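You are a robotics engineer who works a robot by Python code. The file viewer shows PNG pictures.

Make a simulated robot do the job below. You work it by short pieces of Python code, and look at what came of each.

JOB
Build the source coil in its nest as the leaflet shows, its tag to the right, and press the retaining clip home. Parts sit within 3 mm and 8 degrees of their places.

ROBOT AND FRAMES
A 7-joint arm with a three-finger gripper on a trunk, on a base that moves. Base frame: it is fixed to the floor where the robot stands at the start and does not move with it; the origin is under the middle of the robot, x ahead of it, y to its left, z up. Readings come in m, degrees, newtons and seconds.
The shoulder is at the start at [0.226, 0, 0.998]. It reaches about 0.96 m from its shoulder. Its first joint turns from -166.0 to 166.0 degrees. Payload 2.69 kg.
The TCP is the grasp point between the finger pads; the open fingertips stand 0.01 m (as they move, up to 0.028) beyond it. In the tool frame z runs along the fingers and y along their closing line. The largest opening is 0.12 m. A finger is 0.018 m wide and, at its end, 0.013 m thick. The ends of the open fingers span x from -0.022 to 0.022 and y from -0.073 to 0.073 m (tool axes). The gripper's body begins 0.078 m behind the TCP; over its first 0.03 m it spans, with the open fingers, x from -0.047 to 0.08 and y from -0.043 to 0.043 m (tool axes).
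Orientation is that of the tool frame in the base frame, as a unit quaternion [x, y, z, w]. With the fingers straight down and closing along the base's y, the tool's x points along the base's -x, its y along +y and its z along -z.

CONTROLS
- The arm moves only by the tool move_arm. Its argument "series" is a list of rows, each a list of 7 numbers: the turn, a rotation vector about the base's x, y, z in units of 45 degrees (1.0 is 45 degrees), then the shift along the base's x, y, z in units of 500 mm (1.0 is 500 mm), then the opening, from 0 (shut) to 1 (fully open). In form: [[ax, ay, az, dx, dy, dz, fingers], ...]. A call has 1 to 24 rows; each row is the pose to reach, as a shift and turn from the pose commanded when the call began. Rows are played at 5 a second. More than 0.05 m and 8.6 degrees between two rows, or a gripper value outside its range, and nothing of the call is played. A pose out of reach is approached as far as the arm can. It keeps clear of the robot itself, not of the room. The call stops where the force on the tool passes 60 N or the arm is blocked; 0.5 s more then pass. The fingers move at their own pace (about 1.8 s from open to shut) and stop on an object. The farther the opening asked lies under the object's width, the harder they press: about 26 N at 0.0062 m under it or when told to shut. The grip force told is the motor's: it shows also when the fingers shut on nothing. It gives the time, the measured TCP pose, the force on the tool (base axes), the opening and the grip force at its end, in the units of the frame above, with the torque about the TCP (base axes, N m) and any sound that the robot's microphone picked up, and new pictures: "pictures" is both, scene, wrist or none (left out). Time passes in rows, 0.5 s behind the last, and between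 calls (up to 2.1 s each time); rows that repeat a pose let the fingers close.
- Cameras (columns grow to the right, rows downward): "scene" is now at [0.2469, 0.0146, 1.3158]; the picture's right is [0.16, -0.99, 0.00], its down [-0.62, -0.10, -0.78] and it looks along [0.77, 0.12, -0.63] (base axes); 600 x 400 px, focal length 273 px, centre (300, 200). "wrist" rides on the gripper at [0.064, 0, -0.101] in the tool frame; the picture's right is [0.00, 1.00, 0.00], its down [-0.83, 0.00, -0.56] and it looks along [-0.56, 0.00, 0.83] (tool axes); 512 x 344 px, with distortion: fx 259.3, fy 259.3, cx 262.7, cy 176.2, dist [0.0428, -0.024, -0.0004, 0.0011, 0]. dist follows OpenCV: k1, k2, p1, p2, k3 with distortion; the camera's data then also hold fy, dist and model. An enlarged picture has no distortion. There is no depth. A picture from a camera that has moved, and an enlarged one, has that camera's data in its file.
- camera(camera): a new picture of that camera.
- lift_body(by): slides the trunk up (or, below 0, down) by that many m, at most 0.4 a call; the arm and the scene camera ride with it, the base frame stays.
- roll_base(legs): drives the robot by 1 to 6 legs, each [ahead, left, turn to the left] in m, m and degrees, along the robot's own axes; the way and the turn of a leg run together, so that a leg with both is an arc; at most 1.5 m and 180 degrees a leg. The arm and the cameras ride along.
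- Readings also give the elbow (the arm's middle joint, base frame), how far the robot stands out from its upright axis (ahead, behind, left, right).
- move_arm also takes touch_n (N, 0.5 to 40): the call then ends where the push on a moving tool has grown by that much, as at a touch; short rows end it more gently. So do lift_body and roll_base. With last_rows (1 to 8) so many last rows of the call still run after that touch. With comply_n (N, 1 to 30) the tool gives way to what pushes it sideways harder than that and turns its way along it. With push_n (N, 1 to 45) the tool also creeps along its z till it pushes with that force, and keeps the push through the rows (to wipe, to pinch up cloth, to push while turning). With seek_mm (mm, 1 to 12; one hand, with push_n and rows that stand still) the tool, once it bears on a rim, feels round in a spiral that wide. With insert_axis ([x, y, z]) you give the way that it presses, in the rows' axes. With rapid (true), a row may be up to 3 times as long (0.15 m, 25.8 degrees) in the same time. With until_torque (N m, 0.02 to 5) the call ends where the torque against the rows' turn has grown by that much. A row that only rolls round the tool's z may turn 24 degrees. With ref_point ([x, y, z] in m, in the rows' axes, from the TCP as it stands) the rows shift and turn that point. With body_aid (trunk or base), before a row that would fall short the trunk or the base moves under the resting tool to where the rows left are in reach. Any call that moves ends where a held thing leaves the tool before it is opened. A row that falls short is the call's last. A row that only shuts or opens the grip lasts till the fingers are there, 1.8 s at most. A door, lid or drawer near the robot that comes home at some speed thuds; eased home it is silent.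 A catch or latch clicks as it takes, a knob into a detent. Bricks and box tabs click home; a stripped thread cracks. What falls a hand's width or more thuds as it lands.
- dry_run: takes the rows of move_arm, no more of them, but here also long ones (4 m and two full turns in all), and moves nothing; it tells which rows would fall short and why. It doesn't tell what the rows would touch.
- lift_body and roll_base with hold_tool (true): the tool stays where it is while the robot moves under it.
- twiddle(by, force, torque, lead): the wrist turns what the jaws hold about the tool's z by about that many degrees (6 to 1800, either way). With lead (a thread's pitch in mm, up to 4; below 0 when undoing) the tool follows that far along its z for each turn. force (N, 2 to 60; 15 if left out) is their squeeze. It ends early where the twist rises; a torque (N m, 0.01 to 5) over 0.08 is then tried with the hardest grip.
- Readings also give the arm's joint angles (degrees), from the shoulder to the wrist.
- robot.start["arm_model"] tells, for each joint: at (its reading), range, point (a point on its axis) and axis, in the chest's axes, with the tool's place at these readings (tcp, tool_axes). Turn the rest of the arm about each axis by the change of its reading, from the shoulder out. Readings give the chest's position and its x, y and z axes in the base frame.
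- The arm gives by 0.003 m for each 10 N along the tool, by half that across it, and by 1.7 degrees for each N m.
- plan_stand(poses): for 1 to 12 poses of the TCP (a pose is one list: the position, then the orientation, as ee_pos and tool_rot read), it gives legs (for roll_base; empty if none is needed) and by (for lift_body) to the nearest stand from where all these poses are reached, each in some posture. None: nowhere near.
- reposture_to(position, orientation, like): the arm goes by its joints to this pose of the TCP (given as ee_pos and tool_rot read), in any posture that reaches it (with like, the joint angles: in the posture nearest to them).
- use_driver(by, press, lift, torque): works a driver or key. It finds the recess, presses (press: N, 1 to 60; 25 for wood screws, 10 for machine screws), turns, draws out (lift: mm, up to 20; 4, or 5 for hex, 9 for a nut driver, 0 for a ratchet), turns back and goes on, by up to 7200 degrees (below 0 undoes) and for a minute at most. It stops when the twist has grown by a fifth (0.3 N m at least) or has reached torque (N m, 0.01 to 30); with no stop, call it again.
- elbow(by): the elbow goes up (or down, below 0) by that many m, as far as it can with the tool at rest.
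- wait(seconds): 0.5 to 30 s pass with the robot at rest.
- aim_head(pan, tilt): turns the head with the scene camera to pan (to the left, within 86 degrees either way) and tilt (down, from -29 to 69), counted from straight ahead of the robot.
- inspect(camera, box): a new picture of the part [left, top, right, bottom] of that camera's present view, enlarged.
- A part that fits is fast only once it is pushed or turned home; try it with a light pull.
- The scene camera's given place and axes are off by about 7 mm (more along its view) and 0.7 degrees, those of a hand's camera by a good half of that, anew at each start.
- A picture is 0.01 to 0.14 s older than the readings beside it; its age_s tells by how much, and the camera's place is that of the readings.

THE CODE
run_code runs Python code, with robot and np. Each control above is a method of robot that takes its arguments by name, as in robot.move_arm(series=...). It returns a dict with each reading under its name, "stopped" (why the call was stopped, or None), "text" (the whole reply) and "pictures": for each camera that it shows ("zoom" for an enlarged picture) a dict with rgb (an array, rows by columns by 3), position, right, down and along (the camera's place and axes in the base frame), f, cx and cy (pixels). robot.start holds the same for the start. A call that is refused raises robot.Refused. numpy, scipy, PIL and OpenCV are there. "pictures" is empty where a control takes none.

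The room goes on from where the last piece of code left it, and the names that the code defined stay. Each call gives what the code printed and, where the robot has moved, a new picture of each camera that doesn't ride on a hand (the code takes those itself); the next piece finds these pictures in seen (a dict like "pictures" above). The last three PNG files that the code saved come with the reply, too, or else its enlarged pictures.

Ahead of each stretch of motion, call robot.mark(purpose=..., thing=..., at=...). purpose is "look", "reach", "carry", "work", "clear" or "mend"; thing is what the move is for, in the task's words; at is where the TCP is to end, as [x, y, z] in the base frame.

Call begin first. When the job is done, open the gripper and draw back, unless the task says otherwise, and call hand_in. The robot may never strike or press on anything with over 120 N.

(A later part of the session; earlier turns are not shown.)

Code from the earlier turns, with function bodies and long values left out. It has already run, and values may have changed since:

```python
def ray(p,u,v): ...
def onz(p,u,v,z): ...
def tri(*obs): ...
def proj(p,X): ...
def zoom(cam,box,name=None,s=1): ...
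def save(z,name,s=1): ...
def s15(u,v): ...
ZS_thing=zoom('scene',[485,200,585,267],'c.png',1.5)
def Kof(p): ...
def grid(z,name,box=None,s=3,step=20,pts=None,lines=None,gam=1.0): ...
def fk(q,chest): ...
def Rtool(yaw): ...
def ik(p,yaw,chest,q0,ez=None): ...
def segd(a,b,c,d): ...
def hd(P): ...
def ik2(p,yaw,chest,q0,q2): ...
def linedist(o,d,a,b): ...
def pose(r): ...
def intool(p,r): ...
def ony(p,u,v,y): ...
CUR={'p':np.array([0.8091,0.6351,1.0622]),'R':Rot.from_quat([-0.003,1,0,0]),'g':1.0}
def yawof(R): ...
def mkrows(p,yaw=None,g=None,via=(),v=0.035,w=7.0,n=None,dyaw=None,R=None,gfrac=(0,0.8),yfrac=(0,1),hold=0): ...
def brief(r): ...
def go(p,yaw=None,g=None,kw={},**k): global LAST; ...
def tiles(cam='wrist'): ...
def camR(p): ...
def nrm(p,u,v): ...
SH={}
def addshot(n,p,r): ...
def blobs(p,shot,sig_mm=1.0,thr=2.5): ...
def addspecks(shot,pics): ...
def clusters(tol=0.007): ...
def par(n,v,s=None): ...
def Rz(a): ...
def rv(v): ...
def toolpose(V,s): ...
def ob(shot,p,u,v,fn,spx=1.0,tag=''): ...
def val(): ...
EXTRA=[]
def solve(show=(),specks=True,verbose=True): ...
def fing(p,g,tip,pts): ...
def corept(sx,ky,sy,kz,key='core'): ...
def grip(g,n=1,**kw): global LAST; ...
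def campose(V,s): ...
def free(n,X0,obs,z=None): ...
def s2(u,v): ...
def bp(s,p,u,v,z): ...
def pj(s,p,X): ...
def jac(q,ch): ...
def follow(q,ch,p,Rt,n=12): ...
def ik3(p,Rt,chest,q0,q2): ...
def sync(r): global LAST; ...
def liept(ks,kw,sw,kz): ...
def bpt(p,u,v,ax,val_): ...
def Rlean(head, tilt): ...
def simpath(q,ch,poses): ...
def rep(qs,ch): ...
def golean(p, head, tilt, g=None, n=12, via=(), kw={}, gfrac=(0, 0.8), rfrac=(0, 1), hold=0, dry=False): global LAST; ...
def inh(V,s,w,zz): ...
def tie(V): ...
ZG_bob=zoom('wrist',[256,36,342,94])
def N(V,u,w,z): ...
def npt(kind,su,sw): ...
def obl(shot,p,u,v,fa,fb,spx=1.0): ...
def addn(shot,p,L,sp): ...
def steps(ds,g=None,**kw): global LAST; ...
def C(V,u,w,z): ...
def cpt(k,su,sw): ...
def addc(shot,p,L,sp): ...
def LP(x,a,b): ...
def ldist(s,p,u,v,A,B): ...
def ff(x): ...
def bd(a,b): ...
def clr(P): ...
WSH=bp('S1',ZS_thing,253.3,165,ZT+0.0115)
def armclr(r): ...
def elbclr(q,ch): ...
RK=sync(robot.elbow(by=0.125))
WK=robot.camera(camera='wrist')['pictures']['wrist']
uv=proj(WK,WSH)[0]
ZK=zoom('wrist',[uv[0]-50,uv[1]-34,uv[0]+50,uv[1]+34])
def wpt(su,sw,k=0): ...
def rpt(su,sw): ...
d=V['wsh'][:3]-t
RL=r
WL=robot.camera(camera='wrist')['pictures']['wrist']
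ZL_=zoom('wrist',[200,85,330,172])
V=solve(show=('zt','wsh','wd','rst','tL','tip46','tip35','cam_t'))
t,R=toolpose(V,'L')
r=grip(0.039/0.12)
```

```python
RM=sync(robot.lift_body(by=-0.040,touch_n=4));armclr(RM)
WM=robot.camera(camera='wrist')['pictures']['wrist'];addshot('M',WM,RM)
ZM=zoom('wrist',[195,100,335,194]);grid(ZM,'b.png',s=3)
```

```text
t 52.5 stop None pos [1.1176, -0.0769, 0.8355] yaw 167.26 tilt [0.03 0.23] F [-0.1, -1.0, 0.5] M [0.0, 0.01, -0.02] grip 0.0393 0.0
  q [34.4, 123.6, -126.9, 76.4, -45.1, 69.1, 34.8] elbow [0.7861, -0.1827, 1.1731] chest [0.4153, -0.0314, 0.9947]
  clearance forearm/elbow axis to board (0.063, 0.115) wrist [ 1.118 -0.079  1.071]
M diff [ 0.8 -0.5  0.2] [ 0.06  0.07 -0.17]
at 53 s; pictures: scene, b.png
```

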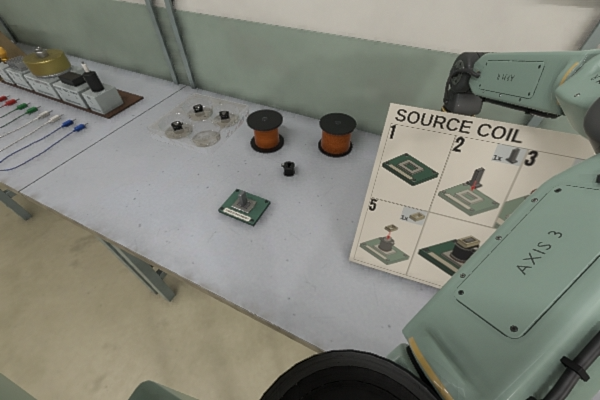

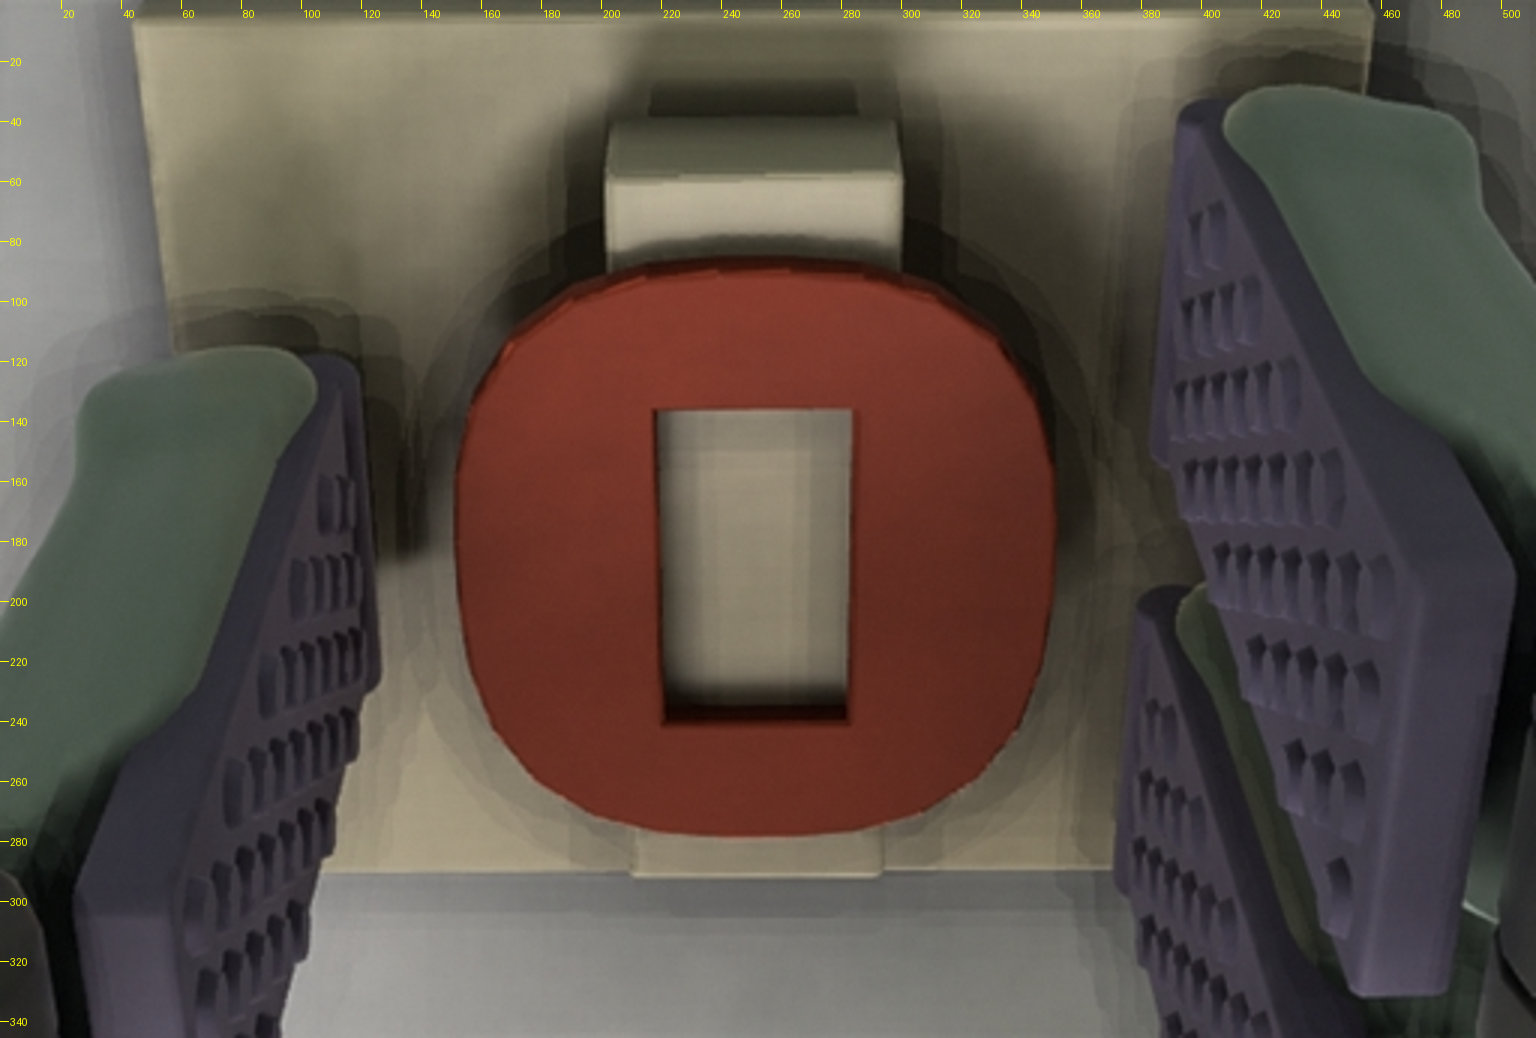

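```python
for u,v,a in [(217,136,(1,1)),(285.5,135.5,(1,-1)),(220,241.5,(-1,1)),(283.5,241,(-1,-1))]: ob('M',ZM,u,v,wpt(*a),0.7,'w')
for u,v,a in [(251,89.5,(1,0,2)),(251,278.3,(-1,0,2)),(151,190,(0,1,2)),(351.5,190,(0,-1,2))]: ob('M',ZM,u,v,wpt(*a),1.5,'wo')
V=solve(show=('zt','wsh','wd','tM','tip46'))
t,R=toolpose(V,'M');wt=R.T@(V['wsh'][:3]-t);print('washer in tool',wt)
if 0.0215<wt[2]<0.0245:
    RN=grip(0.026/0.12);armclr(RN)
    ZN=zoom('wrist',[195,100,335,194]);grid(ZN,'a.png',s=2)
    robot.mark(purpose='carry',thing='red washer',at=[0.841,0.294,0.842])
    RO=sync(robot.lift_body(by=0.040));armclr(RO)
    ZO=zoom('wrist',[195,100,335,194]);grid(ZO,'b.png',s=3)
```

```text
zt [0.79964] +- [0.00036]
wsh [  1.11742  -0.07682   0.81218 -12.60231] +- [0.00043 0.00036 0.00065 0.1731 ]
wd [0.0089  0.00491 0.0159  0.01501] +- [5.0e-05 4.0e-05 1.2e-04 1.1e-04]
tip46 [0.02694] +- [0.00044]
tM [-1.9e-04  5.0e-05 -2.3e-04] +- [0.00039 0.00036 0.00047]
cost 179.1 clusters 63 bad [('0', 'nT', [3.7, -0.8])]
washer in tool [-4.40282143e-04 -7.00095592e-05  2.31916802e-02]
t 53.2 stop None pos [1.1175, -0.0769, 0.8357] yaw 167.26 tilt [0.03 0.23] F [-0.9, -0.4, 0.0] M [0.01, 0.0, -0.03] grip 0.0294 13.0
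  q [34.4, 123.6, -126.9, 76.4, -45.1, 69.1, 34.8] elbow [0.7861, -0.1827, 1.1731] chest [0.4152, -0.0314, 0.9948]
  >> mean force: [0.09, -0.06, -0.19]
  >> joints allow a turn about the tool's z of: [130.0, -210.0]
  clearance forearm/elbow axis to board (0.063, 0.116) wrist [ 1.118 -0.079  1.071]
t 54.4 stop None pos [1.1171, -0.0768, 0.8745] yaw 167.26 tilt [0.03 0.23] F [-0.2, -0.7, -0.3] M [0.01, 0.01, 0.07] grip 0.0294 11.7
  q [34.4, 123.7, -127.0, 76.4, -45.0, 69.1, 34.7] elbow [0.7864, -0.1837, 1.2098] chest [0.4146, -0.0303, 1.0331]
  clearance forearm/elbow axis to board (0.099, 0.149) wrist [ 1.117 -0.078  1.11 ]
at 54 s; pictures: scene, a.png, b.png
```

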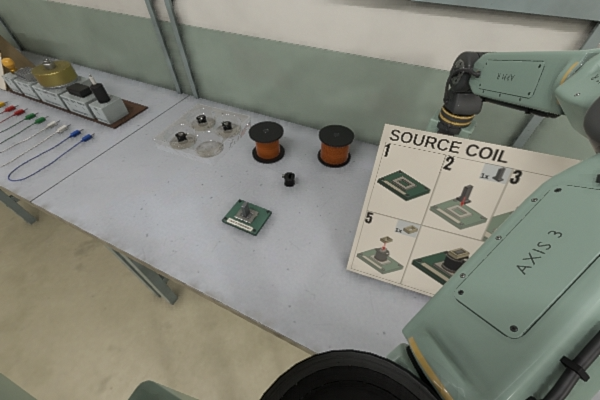

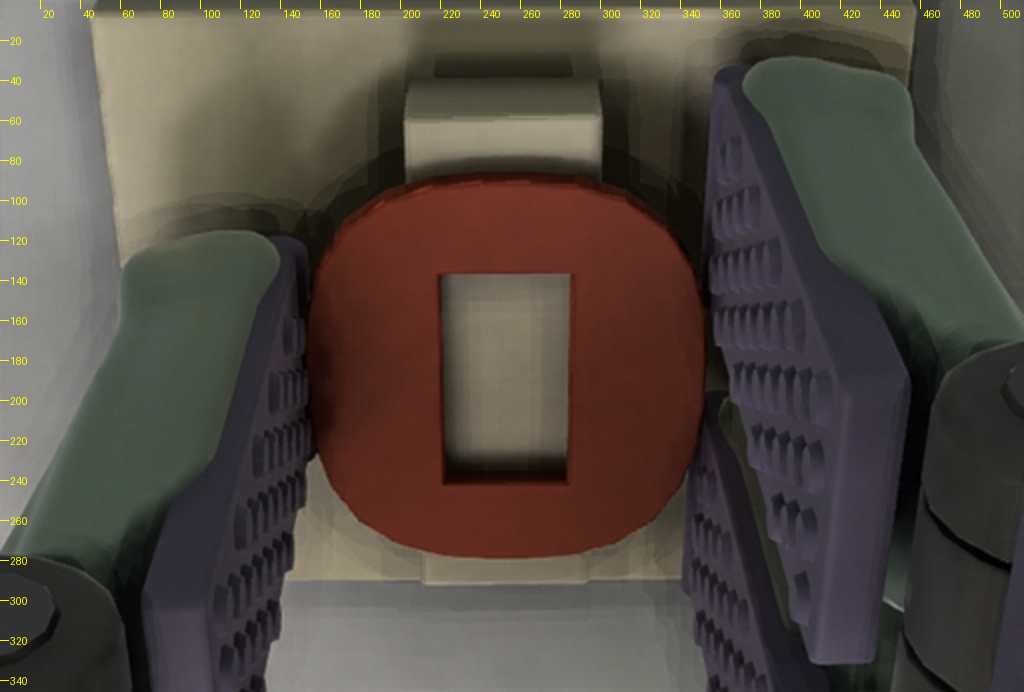

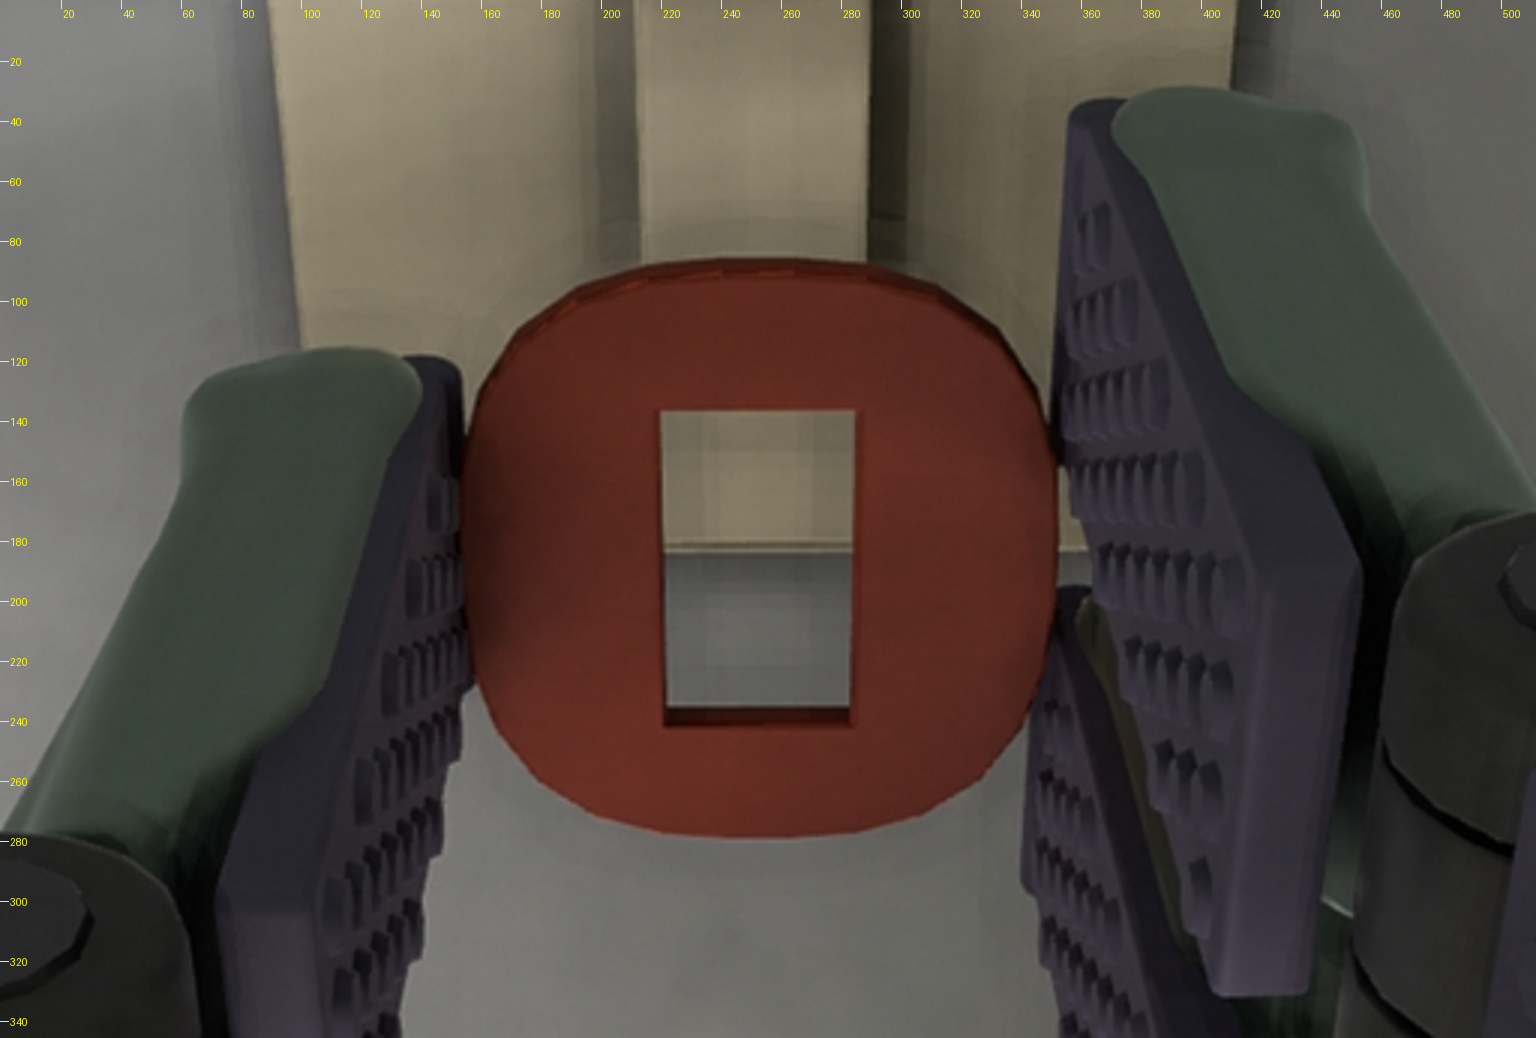

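```python
CUR['p']=np.array([1.1173,-0.0768,0.8748])
r=golean([1.09,0.16,0.995],-8,0,n=12,via=[[1.117,-0.062,0.945],[1.11,0.02,0.99]]);armclr(r);print(elbclr(r['joint angles'],r['chest position']))
if r['stopped'] is None:
    r=sync(robot.roll_base(legs=[[-0.14,0.03,0]]));armclr(r);S5=r['pictures']['scene']
ZP=zoom('wrist',[195,100,335,194]);grid(ZP,'b.png',s=2)
```

```text
t 57.1 stop None pos [1.0902, 0.1604, 0.995] yaw 172.09 tilt [-0.22  0.13] F [-0.7, 1.0, 0.0] M [-0.02, 0.01, -0.01] grip 0.0294 12.1
  q [17.4, 113.6, -92.7, 67.3, -66.9, 96.6, 58.7] elbow [0.8412, -0.0966, 1.1762] chest [0.4145, -0.0303, 1.0332]
  >> joints allow a turn about the tool's z of: [110.0, -230.0]
  clearance forearm/elbow axis to board (0.141, 0.14) wrist [1.091 0.159 1.231]
0.077
t 58.9 stop None pos [0.9502, 0.1891, 0.9945] yaw 172.09 tilt [-0.21  0.24] F [-0.2, 0.0, 0.4] M [0.02, 0.02, 0.01] grip 0.0294 11.4
  q [17.4, 113.6, -92.7, 67.3, -66.9, 96.6, 58.7] elbow [0.7014, -0.0658, 1.1771] chest [0.2767, -0.001, 1.0335]
  clearance forearm/elbow axis to board (0.179, 0.211) wrist [0.953 0.189 1.231]
at 59 s; pictures: scene, b.png
```

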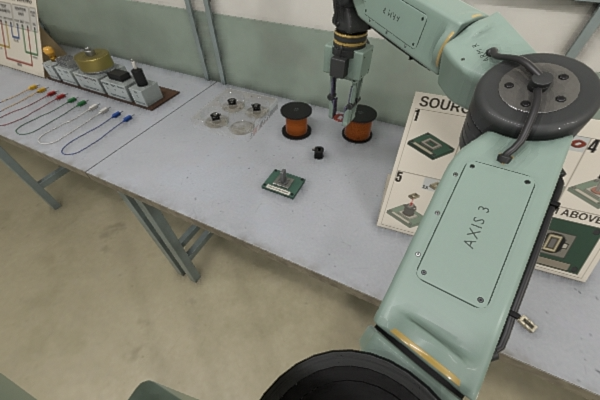

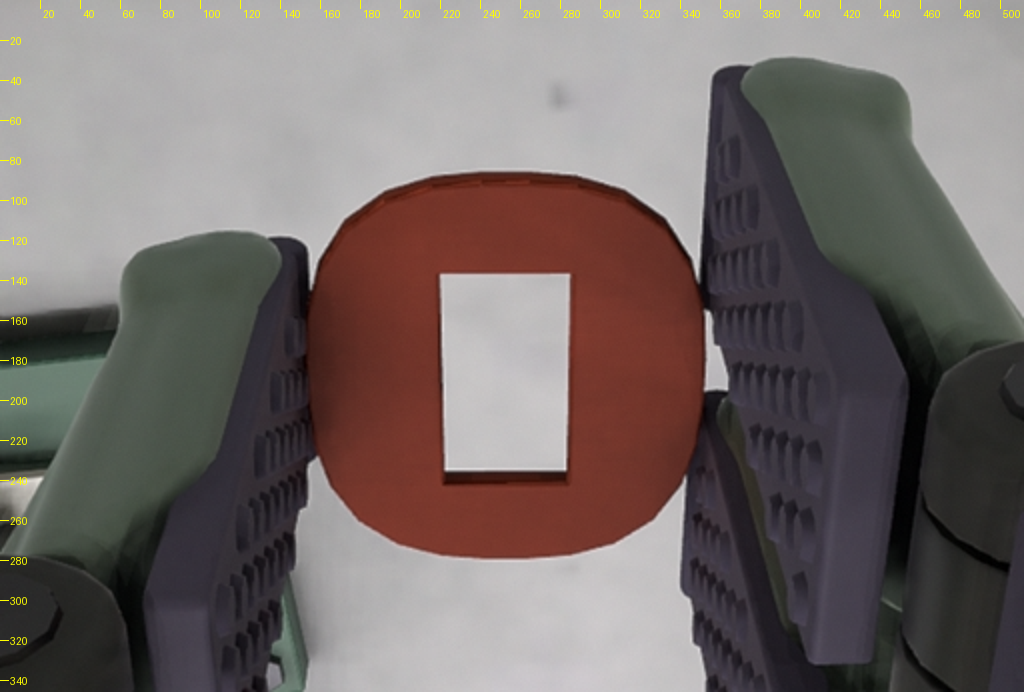

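```python
RP=LAST;WP=robot.camera(camera='wrist')['pictures']['wrist'];addshot('P',WP,RP)
uv=proj(WP,[0.994,0.253,0.815])[0];print(uv);ZP_bob=zoom('wrist',[uv[0]-43,uv[1]-29,uv[0]+43,uv[1]+29]);grid(ZP_bob,'c.png',s=2,gam=0.6)
par('win',[-0.0004,0.0,0.0232,0.0],[0.001,0.001,0.0004,1])
def winp(su,sw,k=0): return lambda V:V['win'][:3]+Rz(V['win'][3])@np.array([su*V['wd'][k],-sw*V['wd'][k+1],0])
for u,v,a in [(218,136.3,(1,1)),(286.3,136,(1,-1)),(220.7,242,(-1,1)),(284.3,241.5,(-1,-1))]: ob(None,ZO,u,v,winp(*a),0.7,'win')
for u,v,a in [(252,90,(1,0,2)),(252,279,(-1,0,2)),(152,190,(0,1,2)),(352.3,190,(0,-1,2))]: ob(None,ZO,u,v,winp(*a),1.5,'wino')
EXTRA.append(lambda V:((toolpose(V,'M')[1].T@(V['wsh'][:3]-toolpose(V,'M')[0]))[2]-V['win'][2])/0.0002)
V=solve(show=('win','wd','seat','nest'))
CUR['p']=np.array([0.9505,0.1897,0.995])
top=C(V,0,0,V['ctop'][0]);hd_=V['nest'][2]+V['seat'][2]
pW=top+[0,0,0.0065]-Rlean(hd_,0).as_matrix()@V['win'][:3];print(top,pW,hd_)
RQ=golean(pW,hd_,0,n=10,via=[[0.865,0.272,0.935]])
WQ=robot.camera(camera='wrist')['pictures']['wrist'];addshot('Q',WQ,RQ);save(WQ,'a.png',2)
ZQ=zoom('wrist',[195,75,335,194]);grid(ZQ,'b.png',s=3)
```

```text
P diff [1.7 1.3 0.3] [-0.03 -0.03  0.03]
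[192.34090171  38.46041695]
nest [ 0.84096  0.29459 -0.98028] +- [0.00026 0.00025 0.06972]
seat [ 0.00027 -0.00033  0.0985 ] +- [1.0000e-04 9.0000e-05 2.8027e-01]
wd [0.00891 0.00492 0.01591 0.01501] +- [4.e-05 3.e-05 1.e-04 9.e-05]
win [-4.8000e-04  6.0000e-05  2.3160e-02 -1.9288e-01] +- [2.4000e-04 8.0000e-05 3.4000e-04 2.4588e-01]
cost 179.8 clusters 63 bad [('0', 'nT', [3.7, -0.8])]
[0.84122453 0.29425695 0.85122129] [0.84171026 0.29430643 0.88088456] -0.8817783933950887
t 61.3 stop None pos [0.8421, 0.2951, 0.88] yaw 178.97 tilt [-0.34  0.46] F [-0.6, -0.5, 0.0] M [0.01, 0.0, 0.0] grip 0.0294 11.7
  q [13.3, 106.1, -93.9, 89.8, -73.4, 86.1, 76.5] elbow [0.7187, -0.0448, 1.1275] chest [0.2749, -0.0019, 1.0316]
  >> joints allow a turn about the tool's z of: [100.0, -250.0]
Q diff [ 1.  -0.8  0.3] [-0.09  0.03  0.08]
at 61 s; pictures: scene, c.png, a.png, b.png
```

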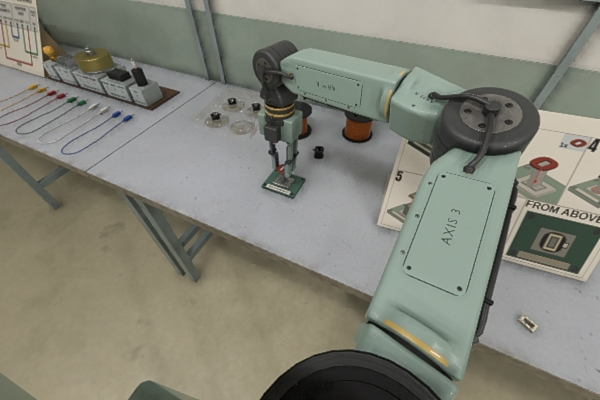

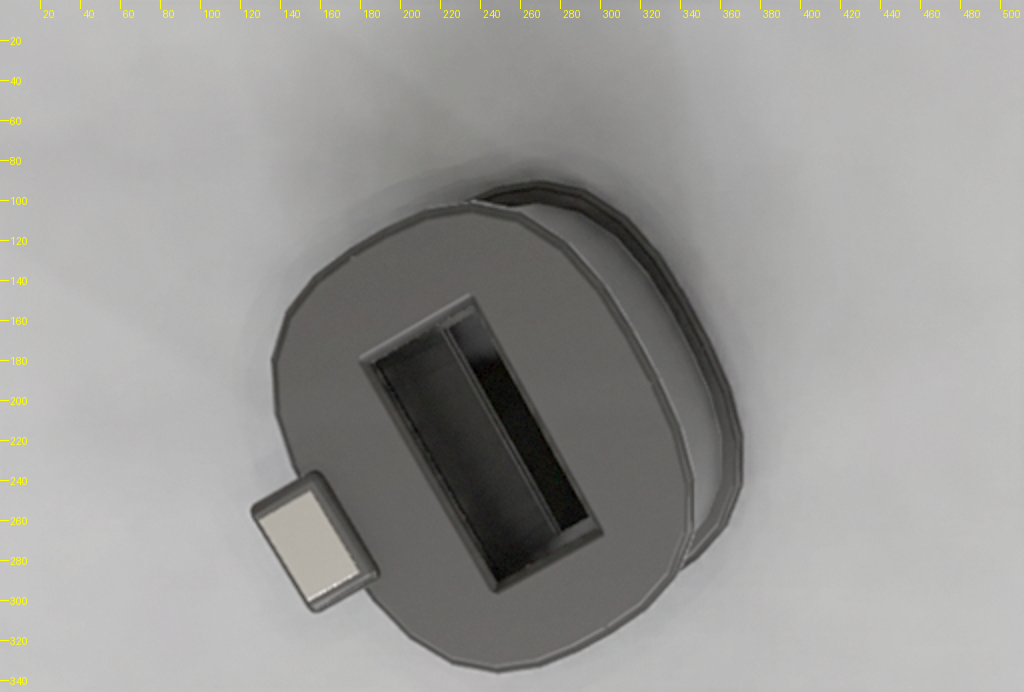

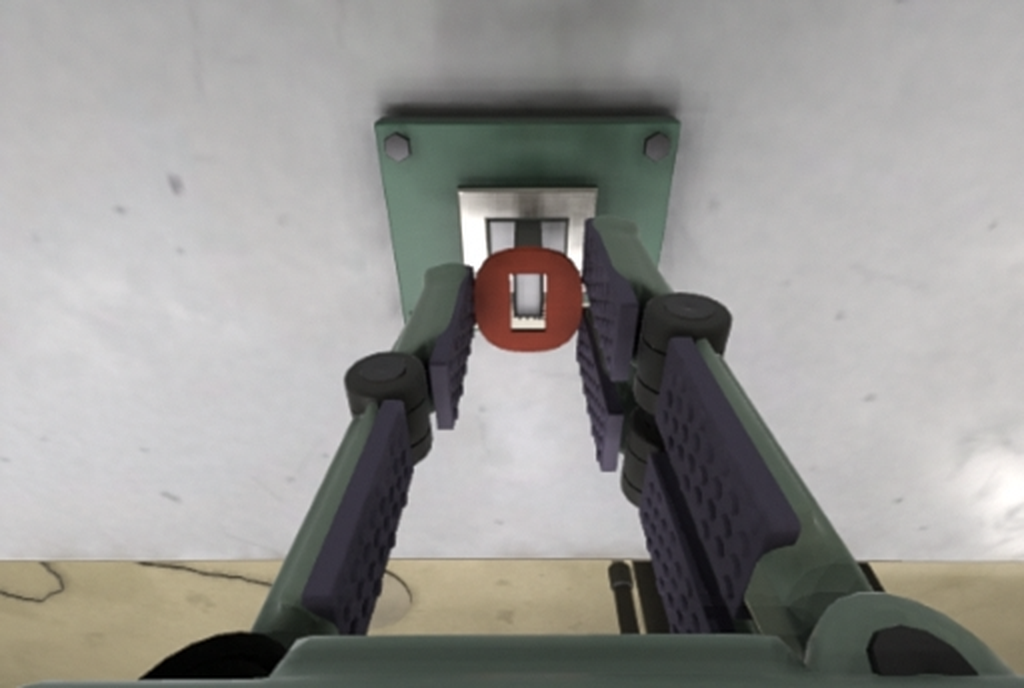

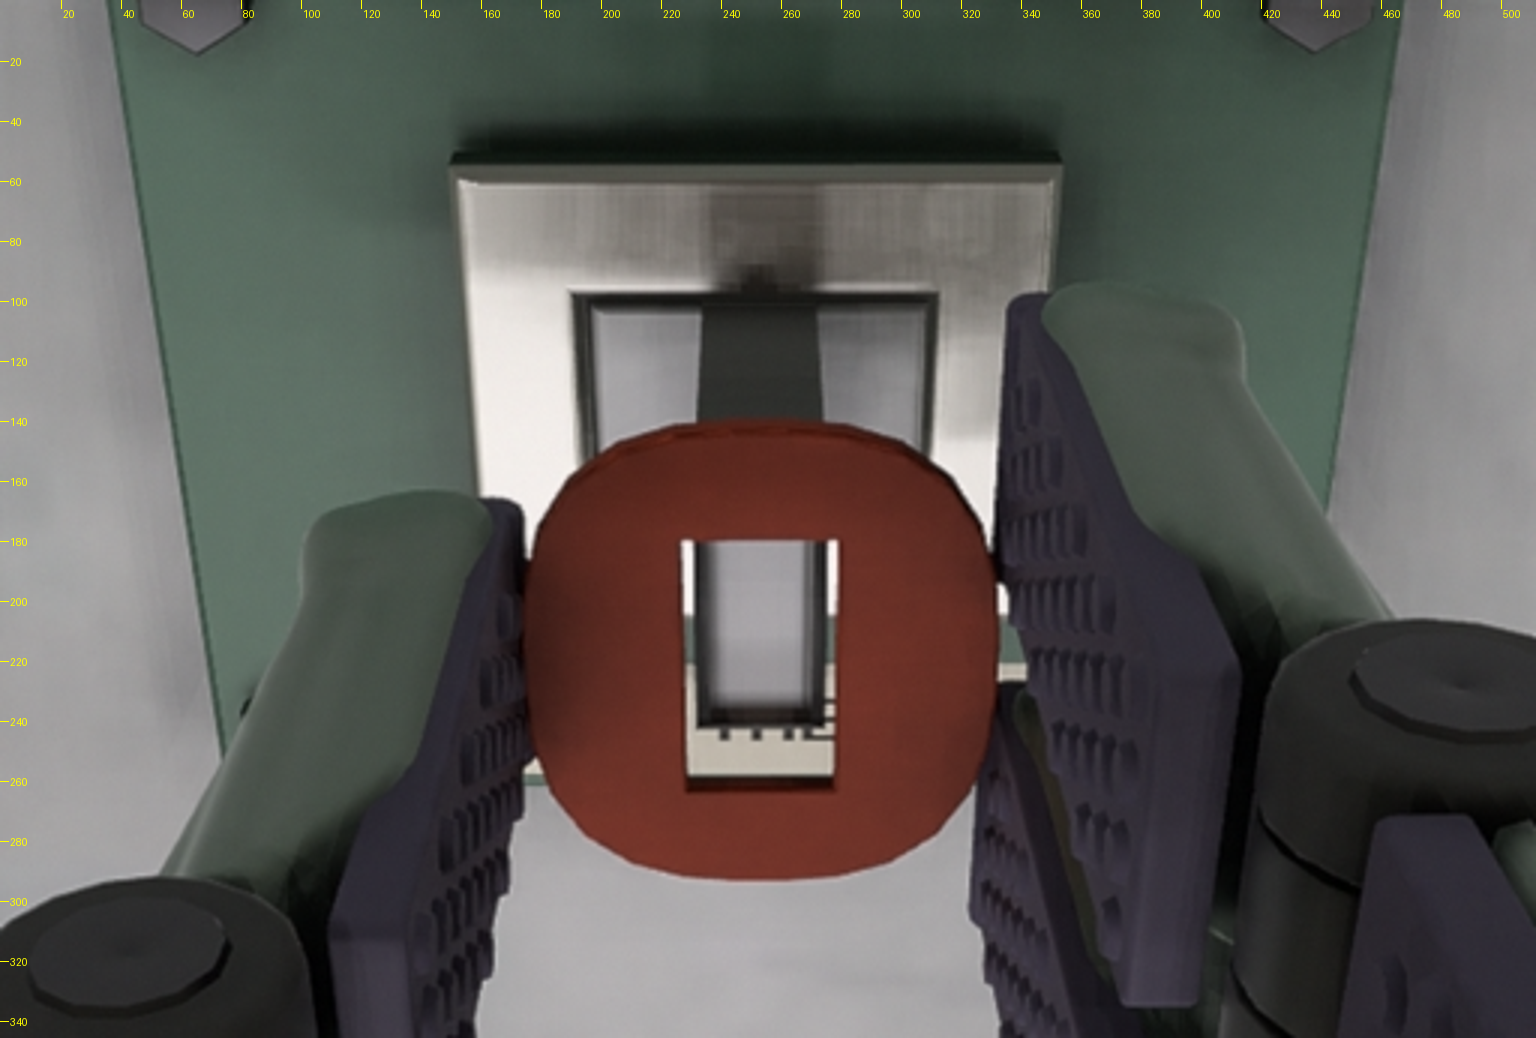

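```python
ZQ2=zoom('wrist',[180,45,350,159]);grid(ZQ2,'a.png',s=3)
S6=seen['scene'];uv=proj(S6,[0.8414,0.2947,0.845])[0];ZS7=zoom('scene',[uv[0]-50,uv[1]-33,uv[0]+50,uv[1]+34]);grid(ZS7,'c.png',box=[190,90,410,310],s=5)
```

```text
at 61 s; pictures: a.png, c.png
```

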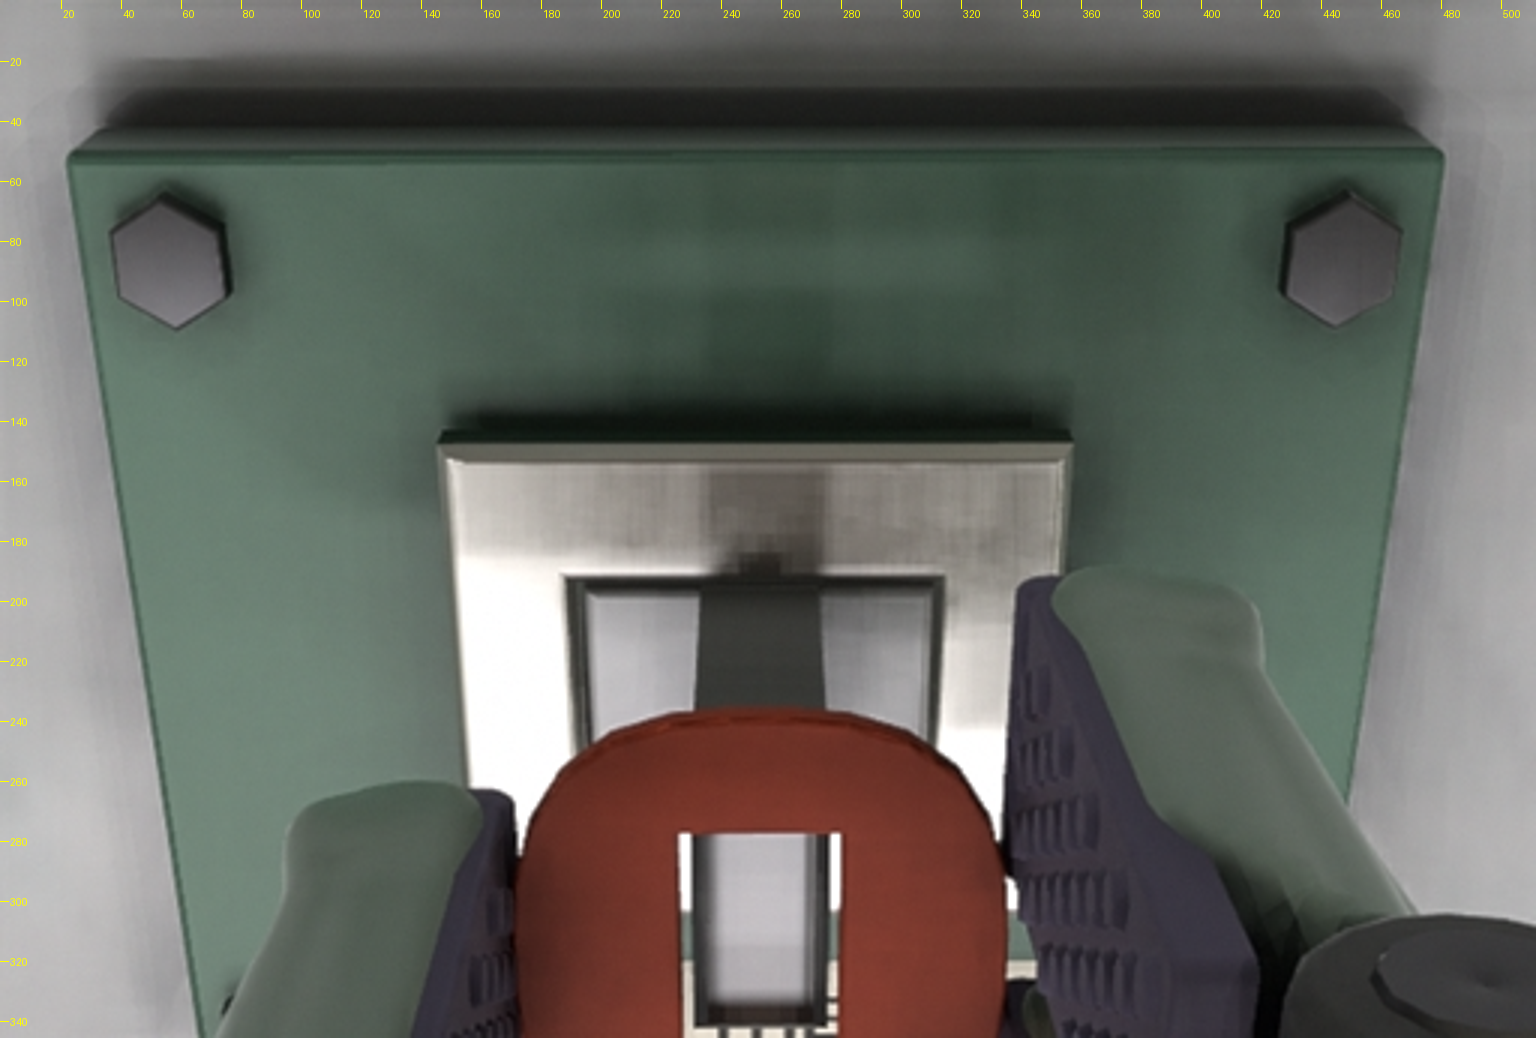

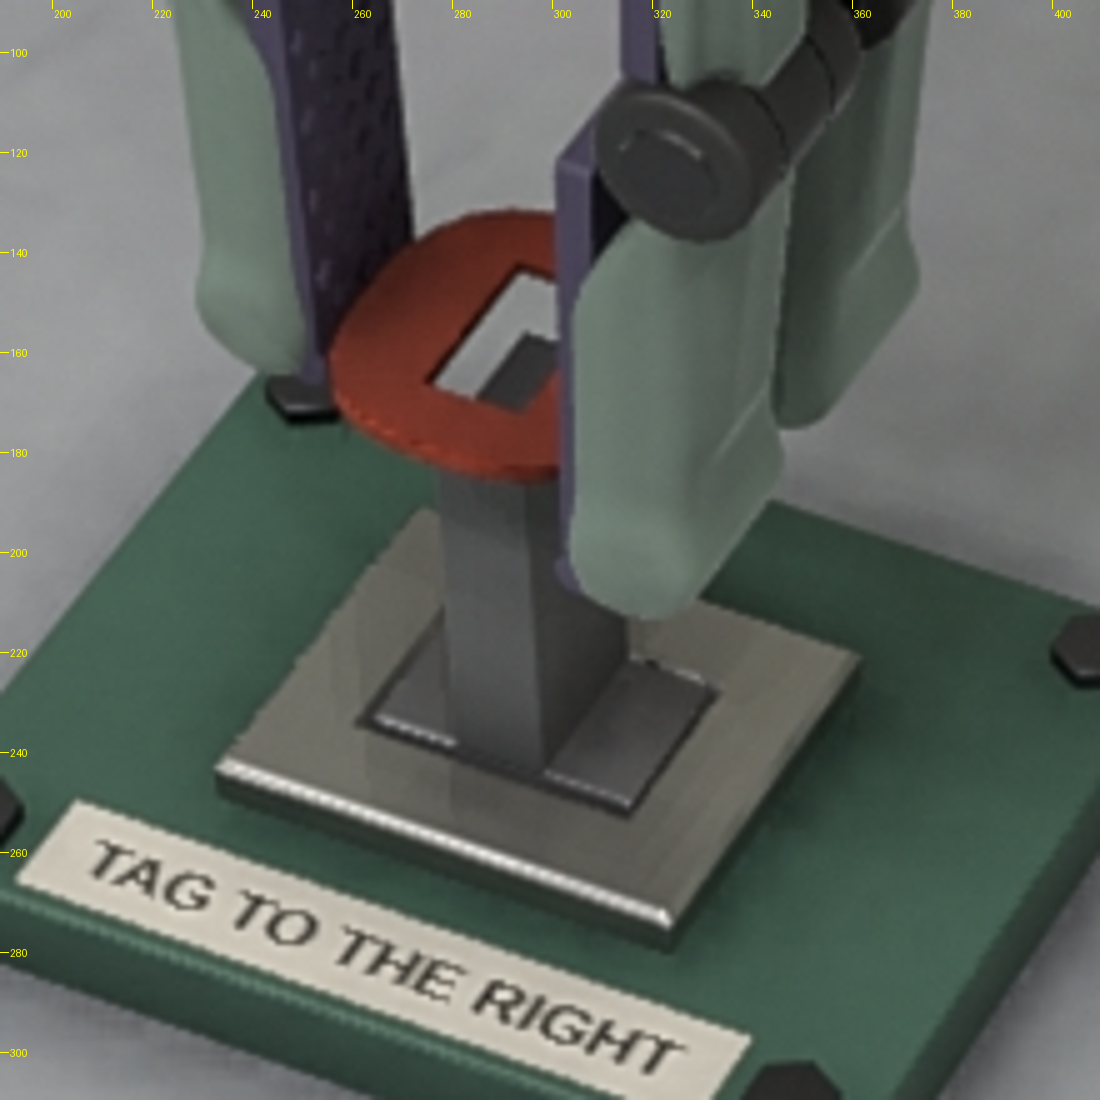

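```python
SH['S6']=dict(t=np.array(S6['position']),R=camR(S6))
addn('Q',ZQ2,[(56,87.3,'bo',1,1),(447.3,86.7,'bo',1,-1),(21.5,51.5,'pt',1,1),(481.5,50,'pt',1,-1)],0.7)
addn('Q',ZQ,[(149,55.5,'ft',1,1),(354,55,'ft',1,-1),(189.5,97,'po',1,1),(313,97,'po',1,-1)],0.7)
addc('Q',ZQ,[(196,101.5,'foot',1,1),(307,101.5,'foot',1,-1),(232,242.3,'sh',-1,1),(274.7,242,'sh',-1,-1)],0.7)
for u,v,a in [(226,179.7,(1,1)),(279.5,179.3,(1,-1)),(228,263.5,(-1,1)),(278.3,263,(-1,-1))]: ob(None,ZQ,u,v,winp(*a),0.7,'win')
addn('S6',ZS7,[(204.7,249.5,'la',1,1),(339.8,297,'la',1,-1),(192.5,265.3,'la',-1,1),(232.7,243.5,'ft',-1,1),(324.5,274,'ft',-1,-1),(362,221,'ft',1,-1),(260.5,234.5,'po',-1,1),(315.3,253,'po',-1,-1),(333.7,227.7,'po',1,-1)],0.5)
addc('S6',ZS7,[(294.5,156,'top',1,1),(298,243.5,'root',-1,-1),(280.7,238,'root',-1,1)],0.7)
def inworld(shot,f): 
    def g(V):
        t,R=toolpose(V,shot);return t+R@f(V)
    return g
for u,v,a in [(293.3,141.7,(1,1)),(274.5,166,(-1,1)),(293.7,171.7,(-1,-1))]: ob('S6',ZS7,u,v,inworld('Q',winp(*a)),0.5,'winS')
V=solve(show=('win','seat','nest','tQ','rQ','ctop','cam_t'))
t,R=toolpose(V,'Q');wc=t+R@V['win'][:3];top=C(V,0,0,V['ctop'][0]);ex=R@Rz(V['win'][3])[:,0]
print('delta',(top-wc).round(4),'washer head',np.degrees(np.arctan2(ex[1],ex[0])),'core head',V['nest'][2]+V['seat'][2],'tool z',R[:,2].round(4))
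```

```text
cam_t [ 0.00284 -0.00123 -0.00209] +- [0.00019 0.00014 0.0003 ]
nest [ 0.84108  0.29467 -0.9634 ] +- [0.00024 0.00023 0.06445]
seat [ 0.0003  -0.00025  0.23006] +- [7.0000e-05 7.0000e-05 2.2371e-01]
ctop [0.04186 0.00698 0.0033 ] +- [3.e-04 9.e-05 9.e-05]
win [-4.600e-04  6.000e-05  2.313e-02 -2.613e-01] +- [1.8000e-04 7.0000e-05 2.9000e-04 2.0248e-01]
tQ [-0.00026 -0.00041  0.00084] +- [0.00028 0.00025 0.00028]
rQ [-1.26e-03  1.00e-05 -7.00e-04] +- [0.0017  0.00193 0.0015 ]
cost 205.2 clusters 63 bad [('0', 'nT', [3.7, -0.8]), ('Q', 'cfoot', [2.2, -1.2])]
delta [-0.0003  0.     -0.0065] washer head -0.7703873653793987 core head -0.7333324353510796 tool z [-0.0062  0.006  -1.    ]
at 61 s; pictures: none, as the robot has not moved
```

```python
zs=[0.002,0.004,0.006,0.008,0.0105,0.014,0.0185,0.023,0.0275,0.032,0.0355,0.038,0.0393]
robot.mark(purpose='carry',thing='red washer',at=[0.8414,0.2943,0.8415])
RR=steps([[-0.0003,0,-z] for z in zs],touch_n=2.5)
ZR=zoom('wrist',[195,100,335,210]);grid(ZR,'b.png',s=2)
ZS8=zoom('scene',[uv[0]-50,uv[1]-33,uv[0]+50,uv[1]+34]);grid(ZS8,'c.png',box=[190,120,410,320],s=4)
```

```text
t 64.6 stop stopped in row 13: the force on the tool changed by as much as was asked; the commanded pose now lies on the row's line, as far along as the tool got pos [0.8418, 0.2946, 0.8435] yaw 178.86 tilt [-0.45  0.35] F [-0.1, -0.1, 0.2] M [-0.02, 0.0, 0.03] grip 0.0294 11.9
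  q [13.3, 103.6, -96.6, 91.0, -76.0, 83.1, 77.3] elbow [0.7253, -0.0491, 1.1137] chest [0.2748, -0.0019, 1.0316]
  >> joints allow a turn about the tool's z of: [100.0, -250.0]
  >> stopped in row 13: the force on the tool changed by as much as was asked; the commanded pose now lies on the row's line, as far along as the tool got
at 65 s; pictures: scene, b.png, c.png
```

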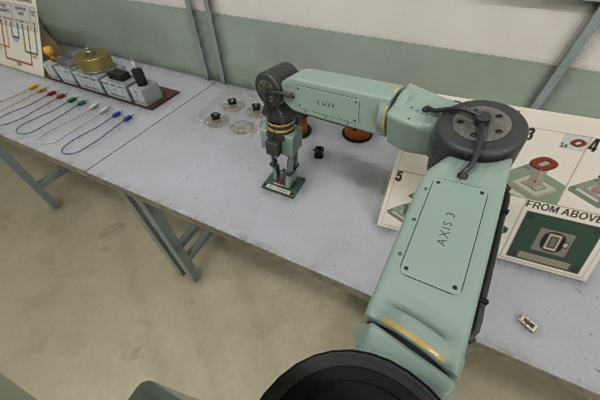

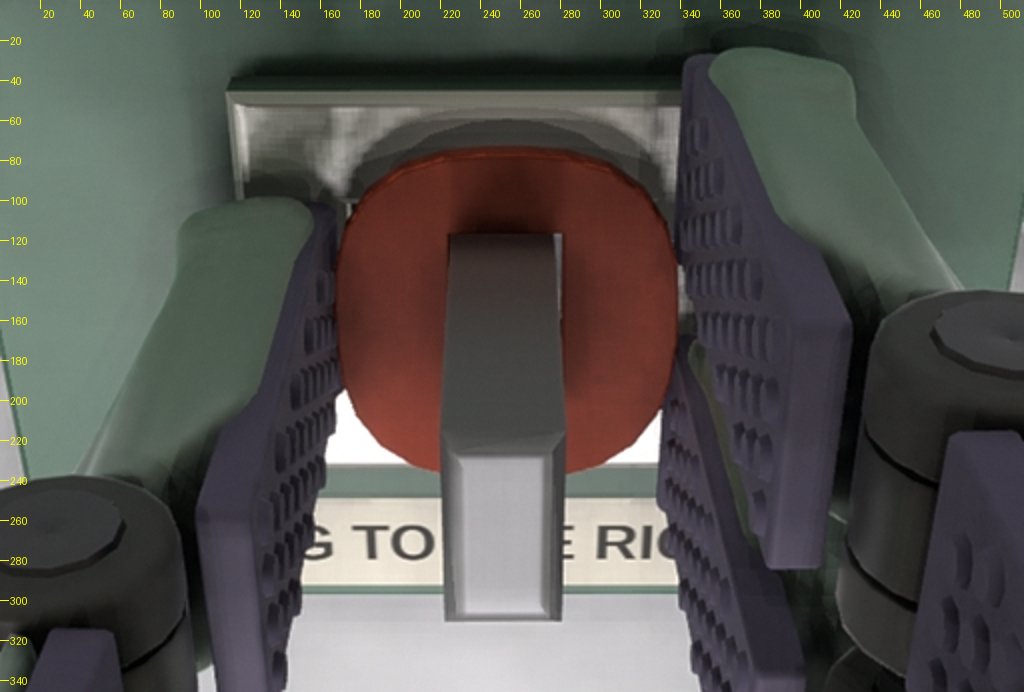

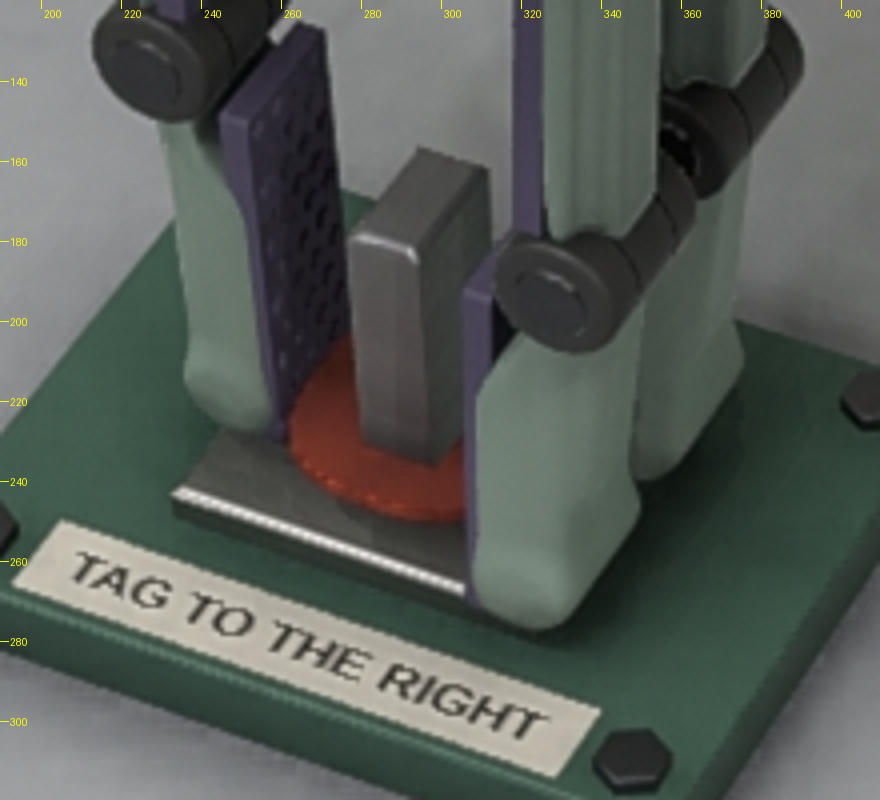

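```python
robot.mark(purpose='clear',thing='red washer',at=[0.842,0.295,0.90])
r=grip(0.048/0.12)
ZR2=zoom('wrist',[195,100,335,210]);grid(ZR2,'a.png',s=2)
grid(ZG_bob,'b.png',s=3,gam=0.55,box=[120,30,400,320])
uv2=proj(S6,[0.994,0.253,0.815])[0];ZS_bob3=zoom('scene',[uv2[0]-50,uv2[1]-33,uv2[0]+50,uv2[1]+34]);grid(ZS_bob3,'c.png',box=[240,140,360,260],s=8,gam=0.55,step=10)
```

```text
t 65.1 stop None pos [0.8418, 0.2945, 0.8434] yaw 178.86 tilt [-0.45  0.35] F [0.9, 0.6, 0.8] M [0.01, -0.01, 0.0] grip 0.0478 0.1
  q [13.3, 103.5, -96.6, 91.0, -76.0, 83.1, 77.3] elbow [0.7242, -0.0481, 1.1157] chest [0.2749, -0.0019, 1.0316]
  >> mean force: [0.27, 0.1, -0.17]
  >> joints allow a turn about the tool's z of: [100.0, -250.0]
at 65 s; pictures: scene, a.png, b.png, c.png
```

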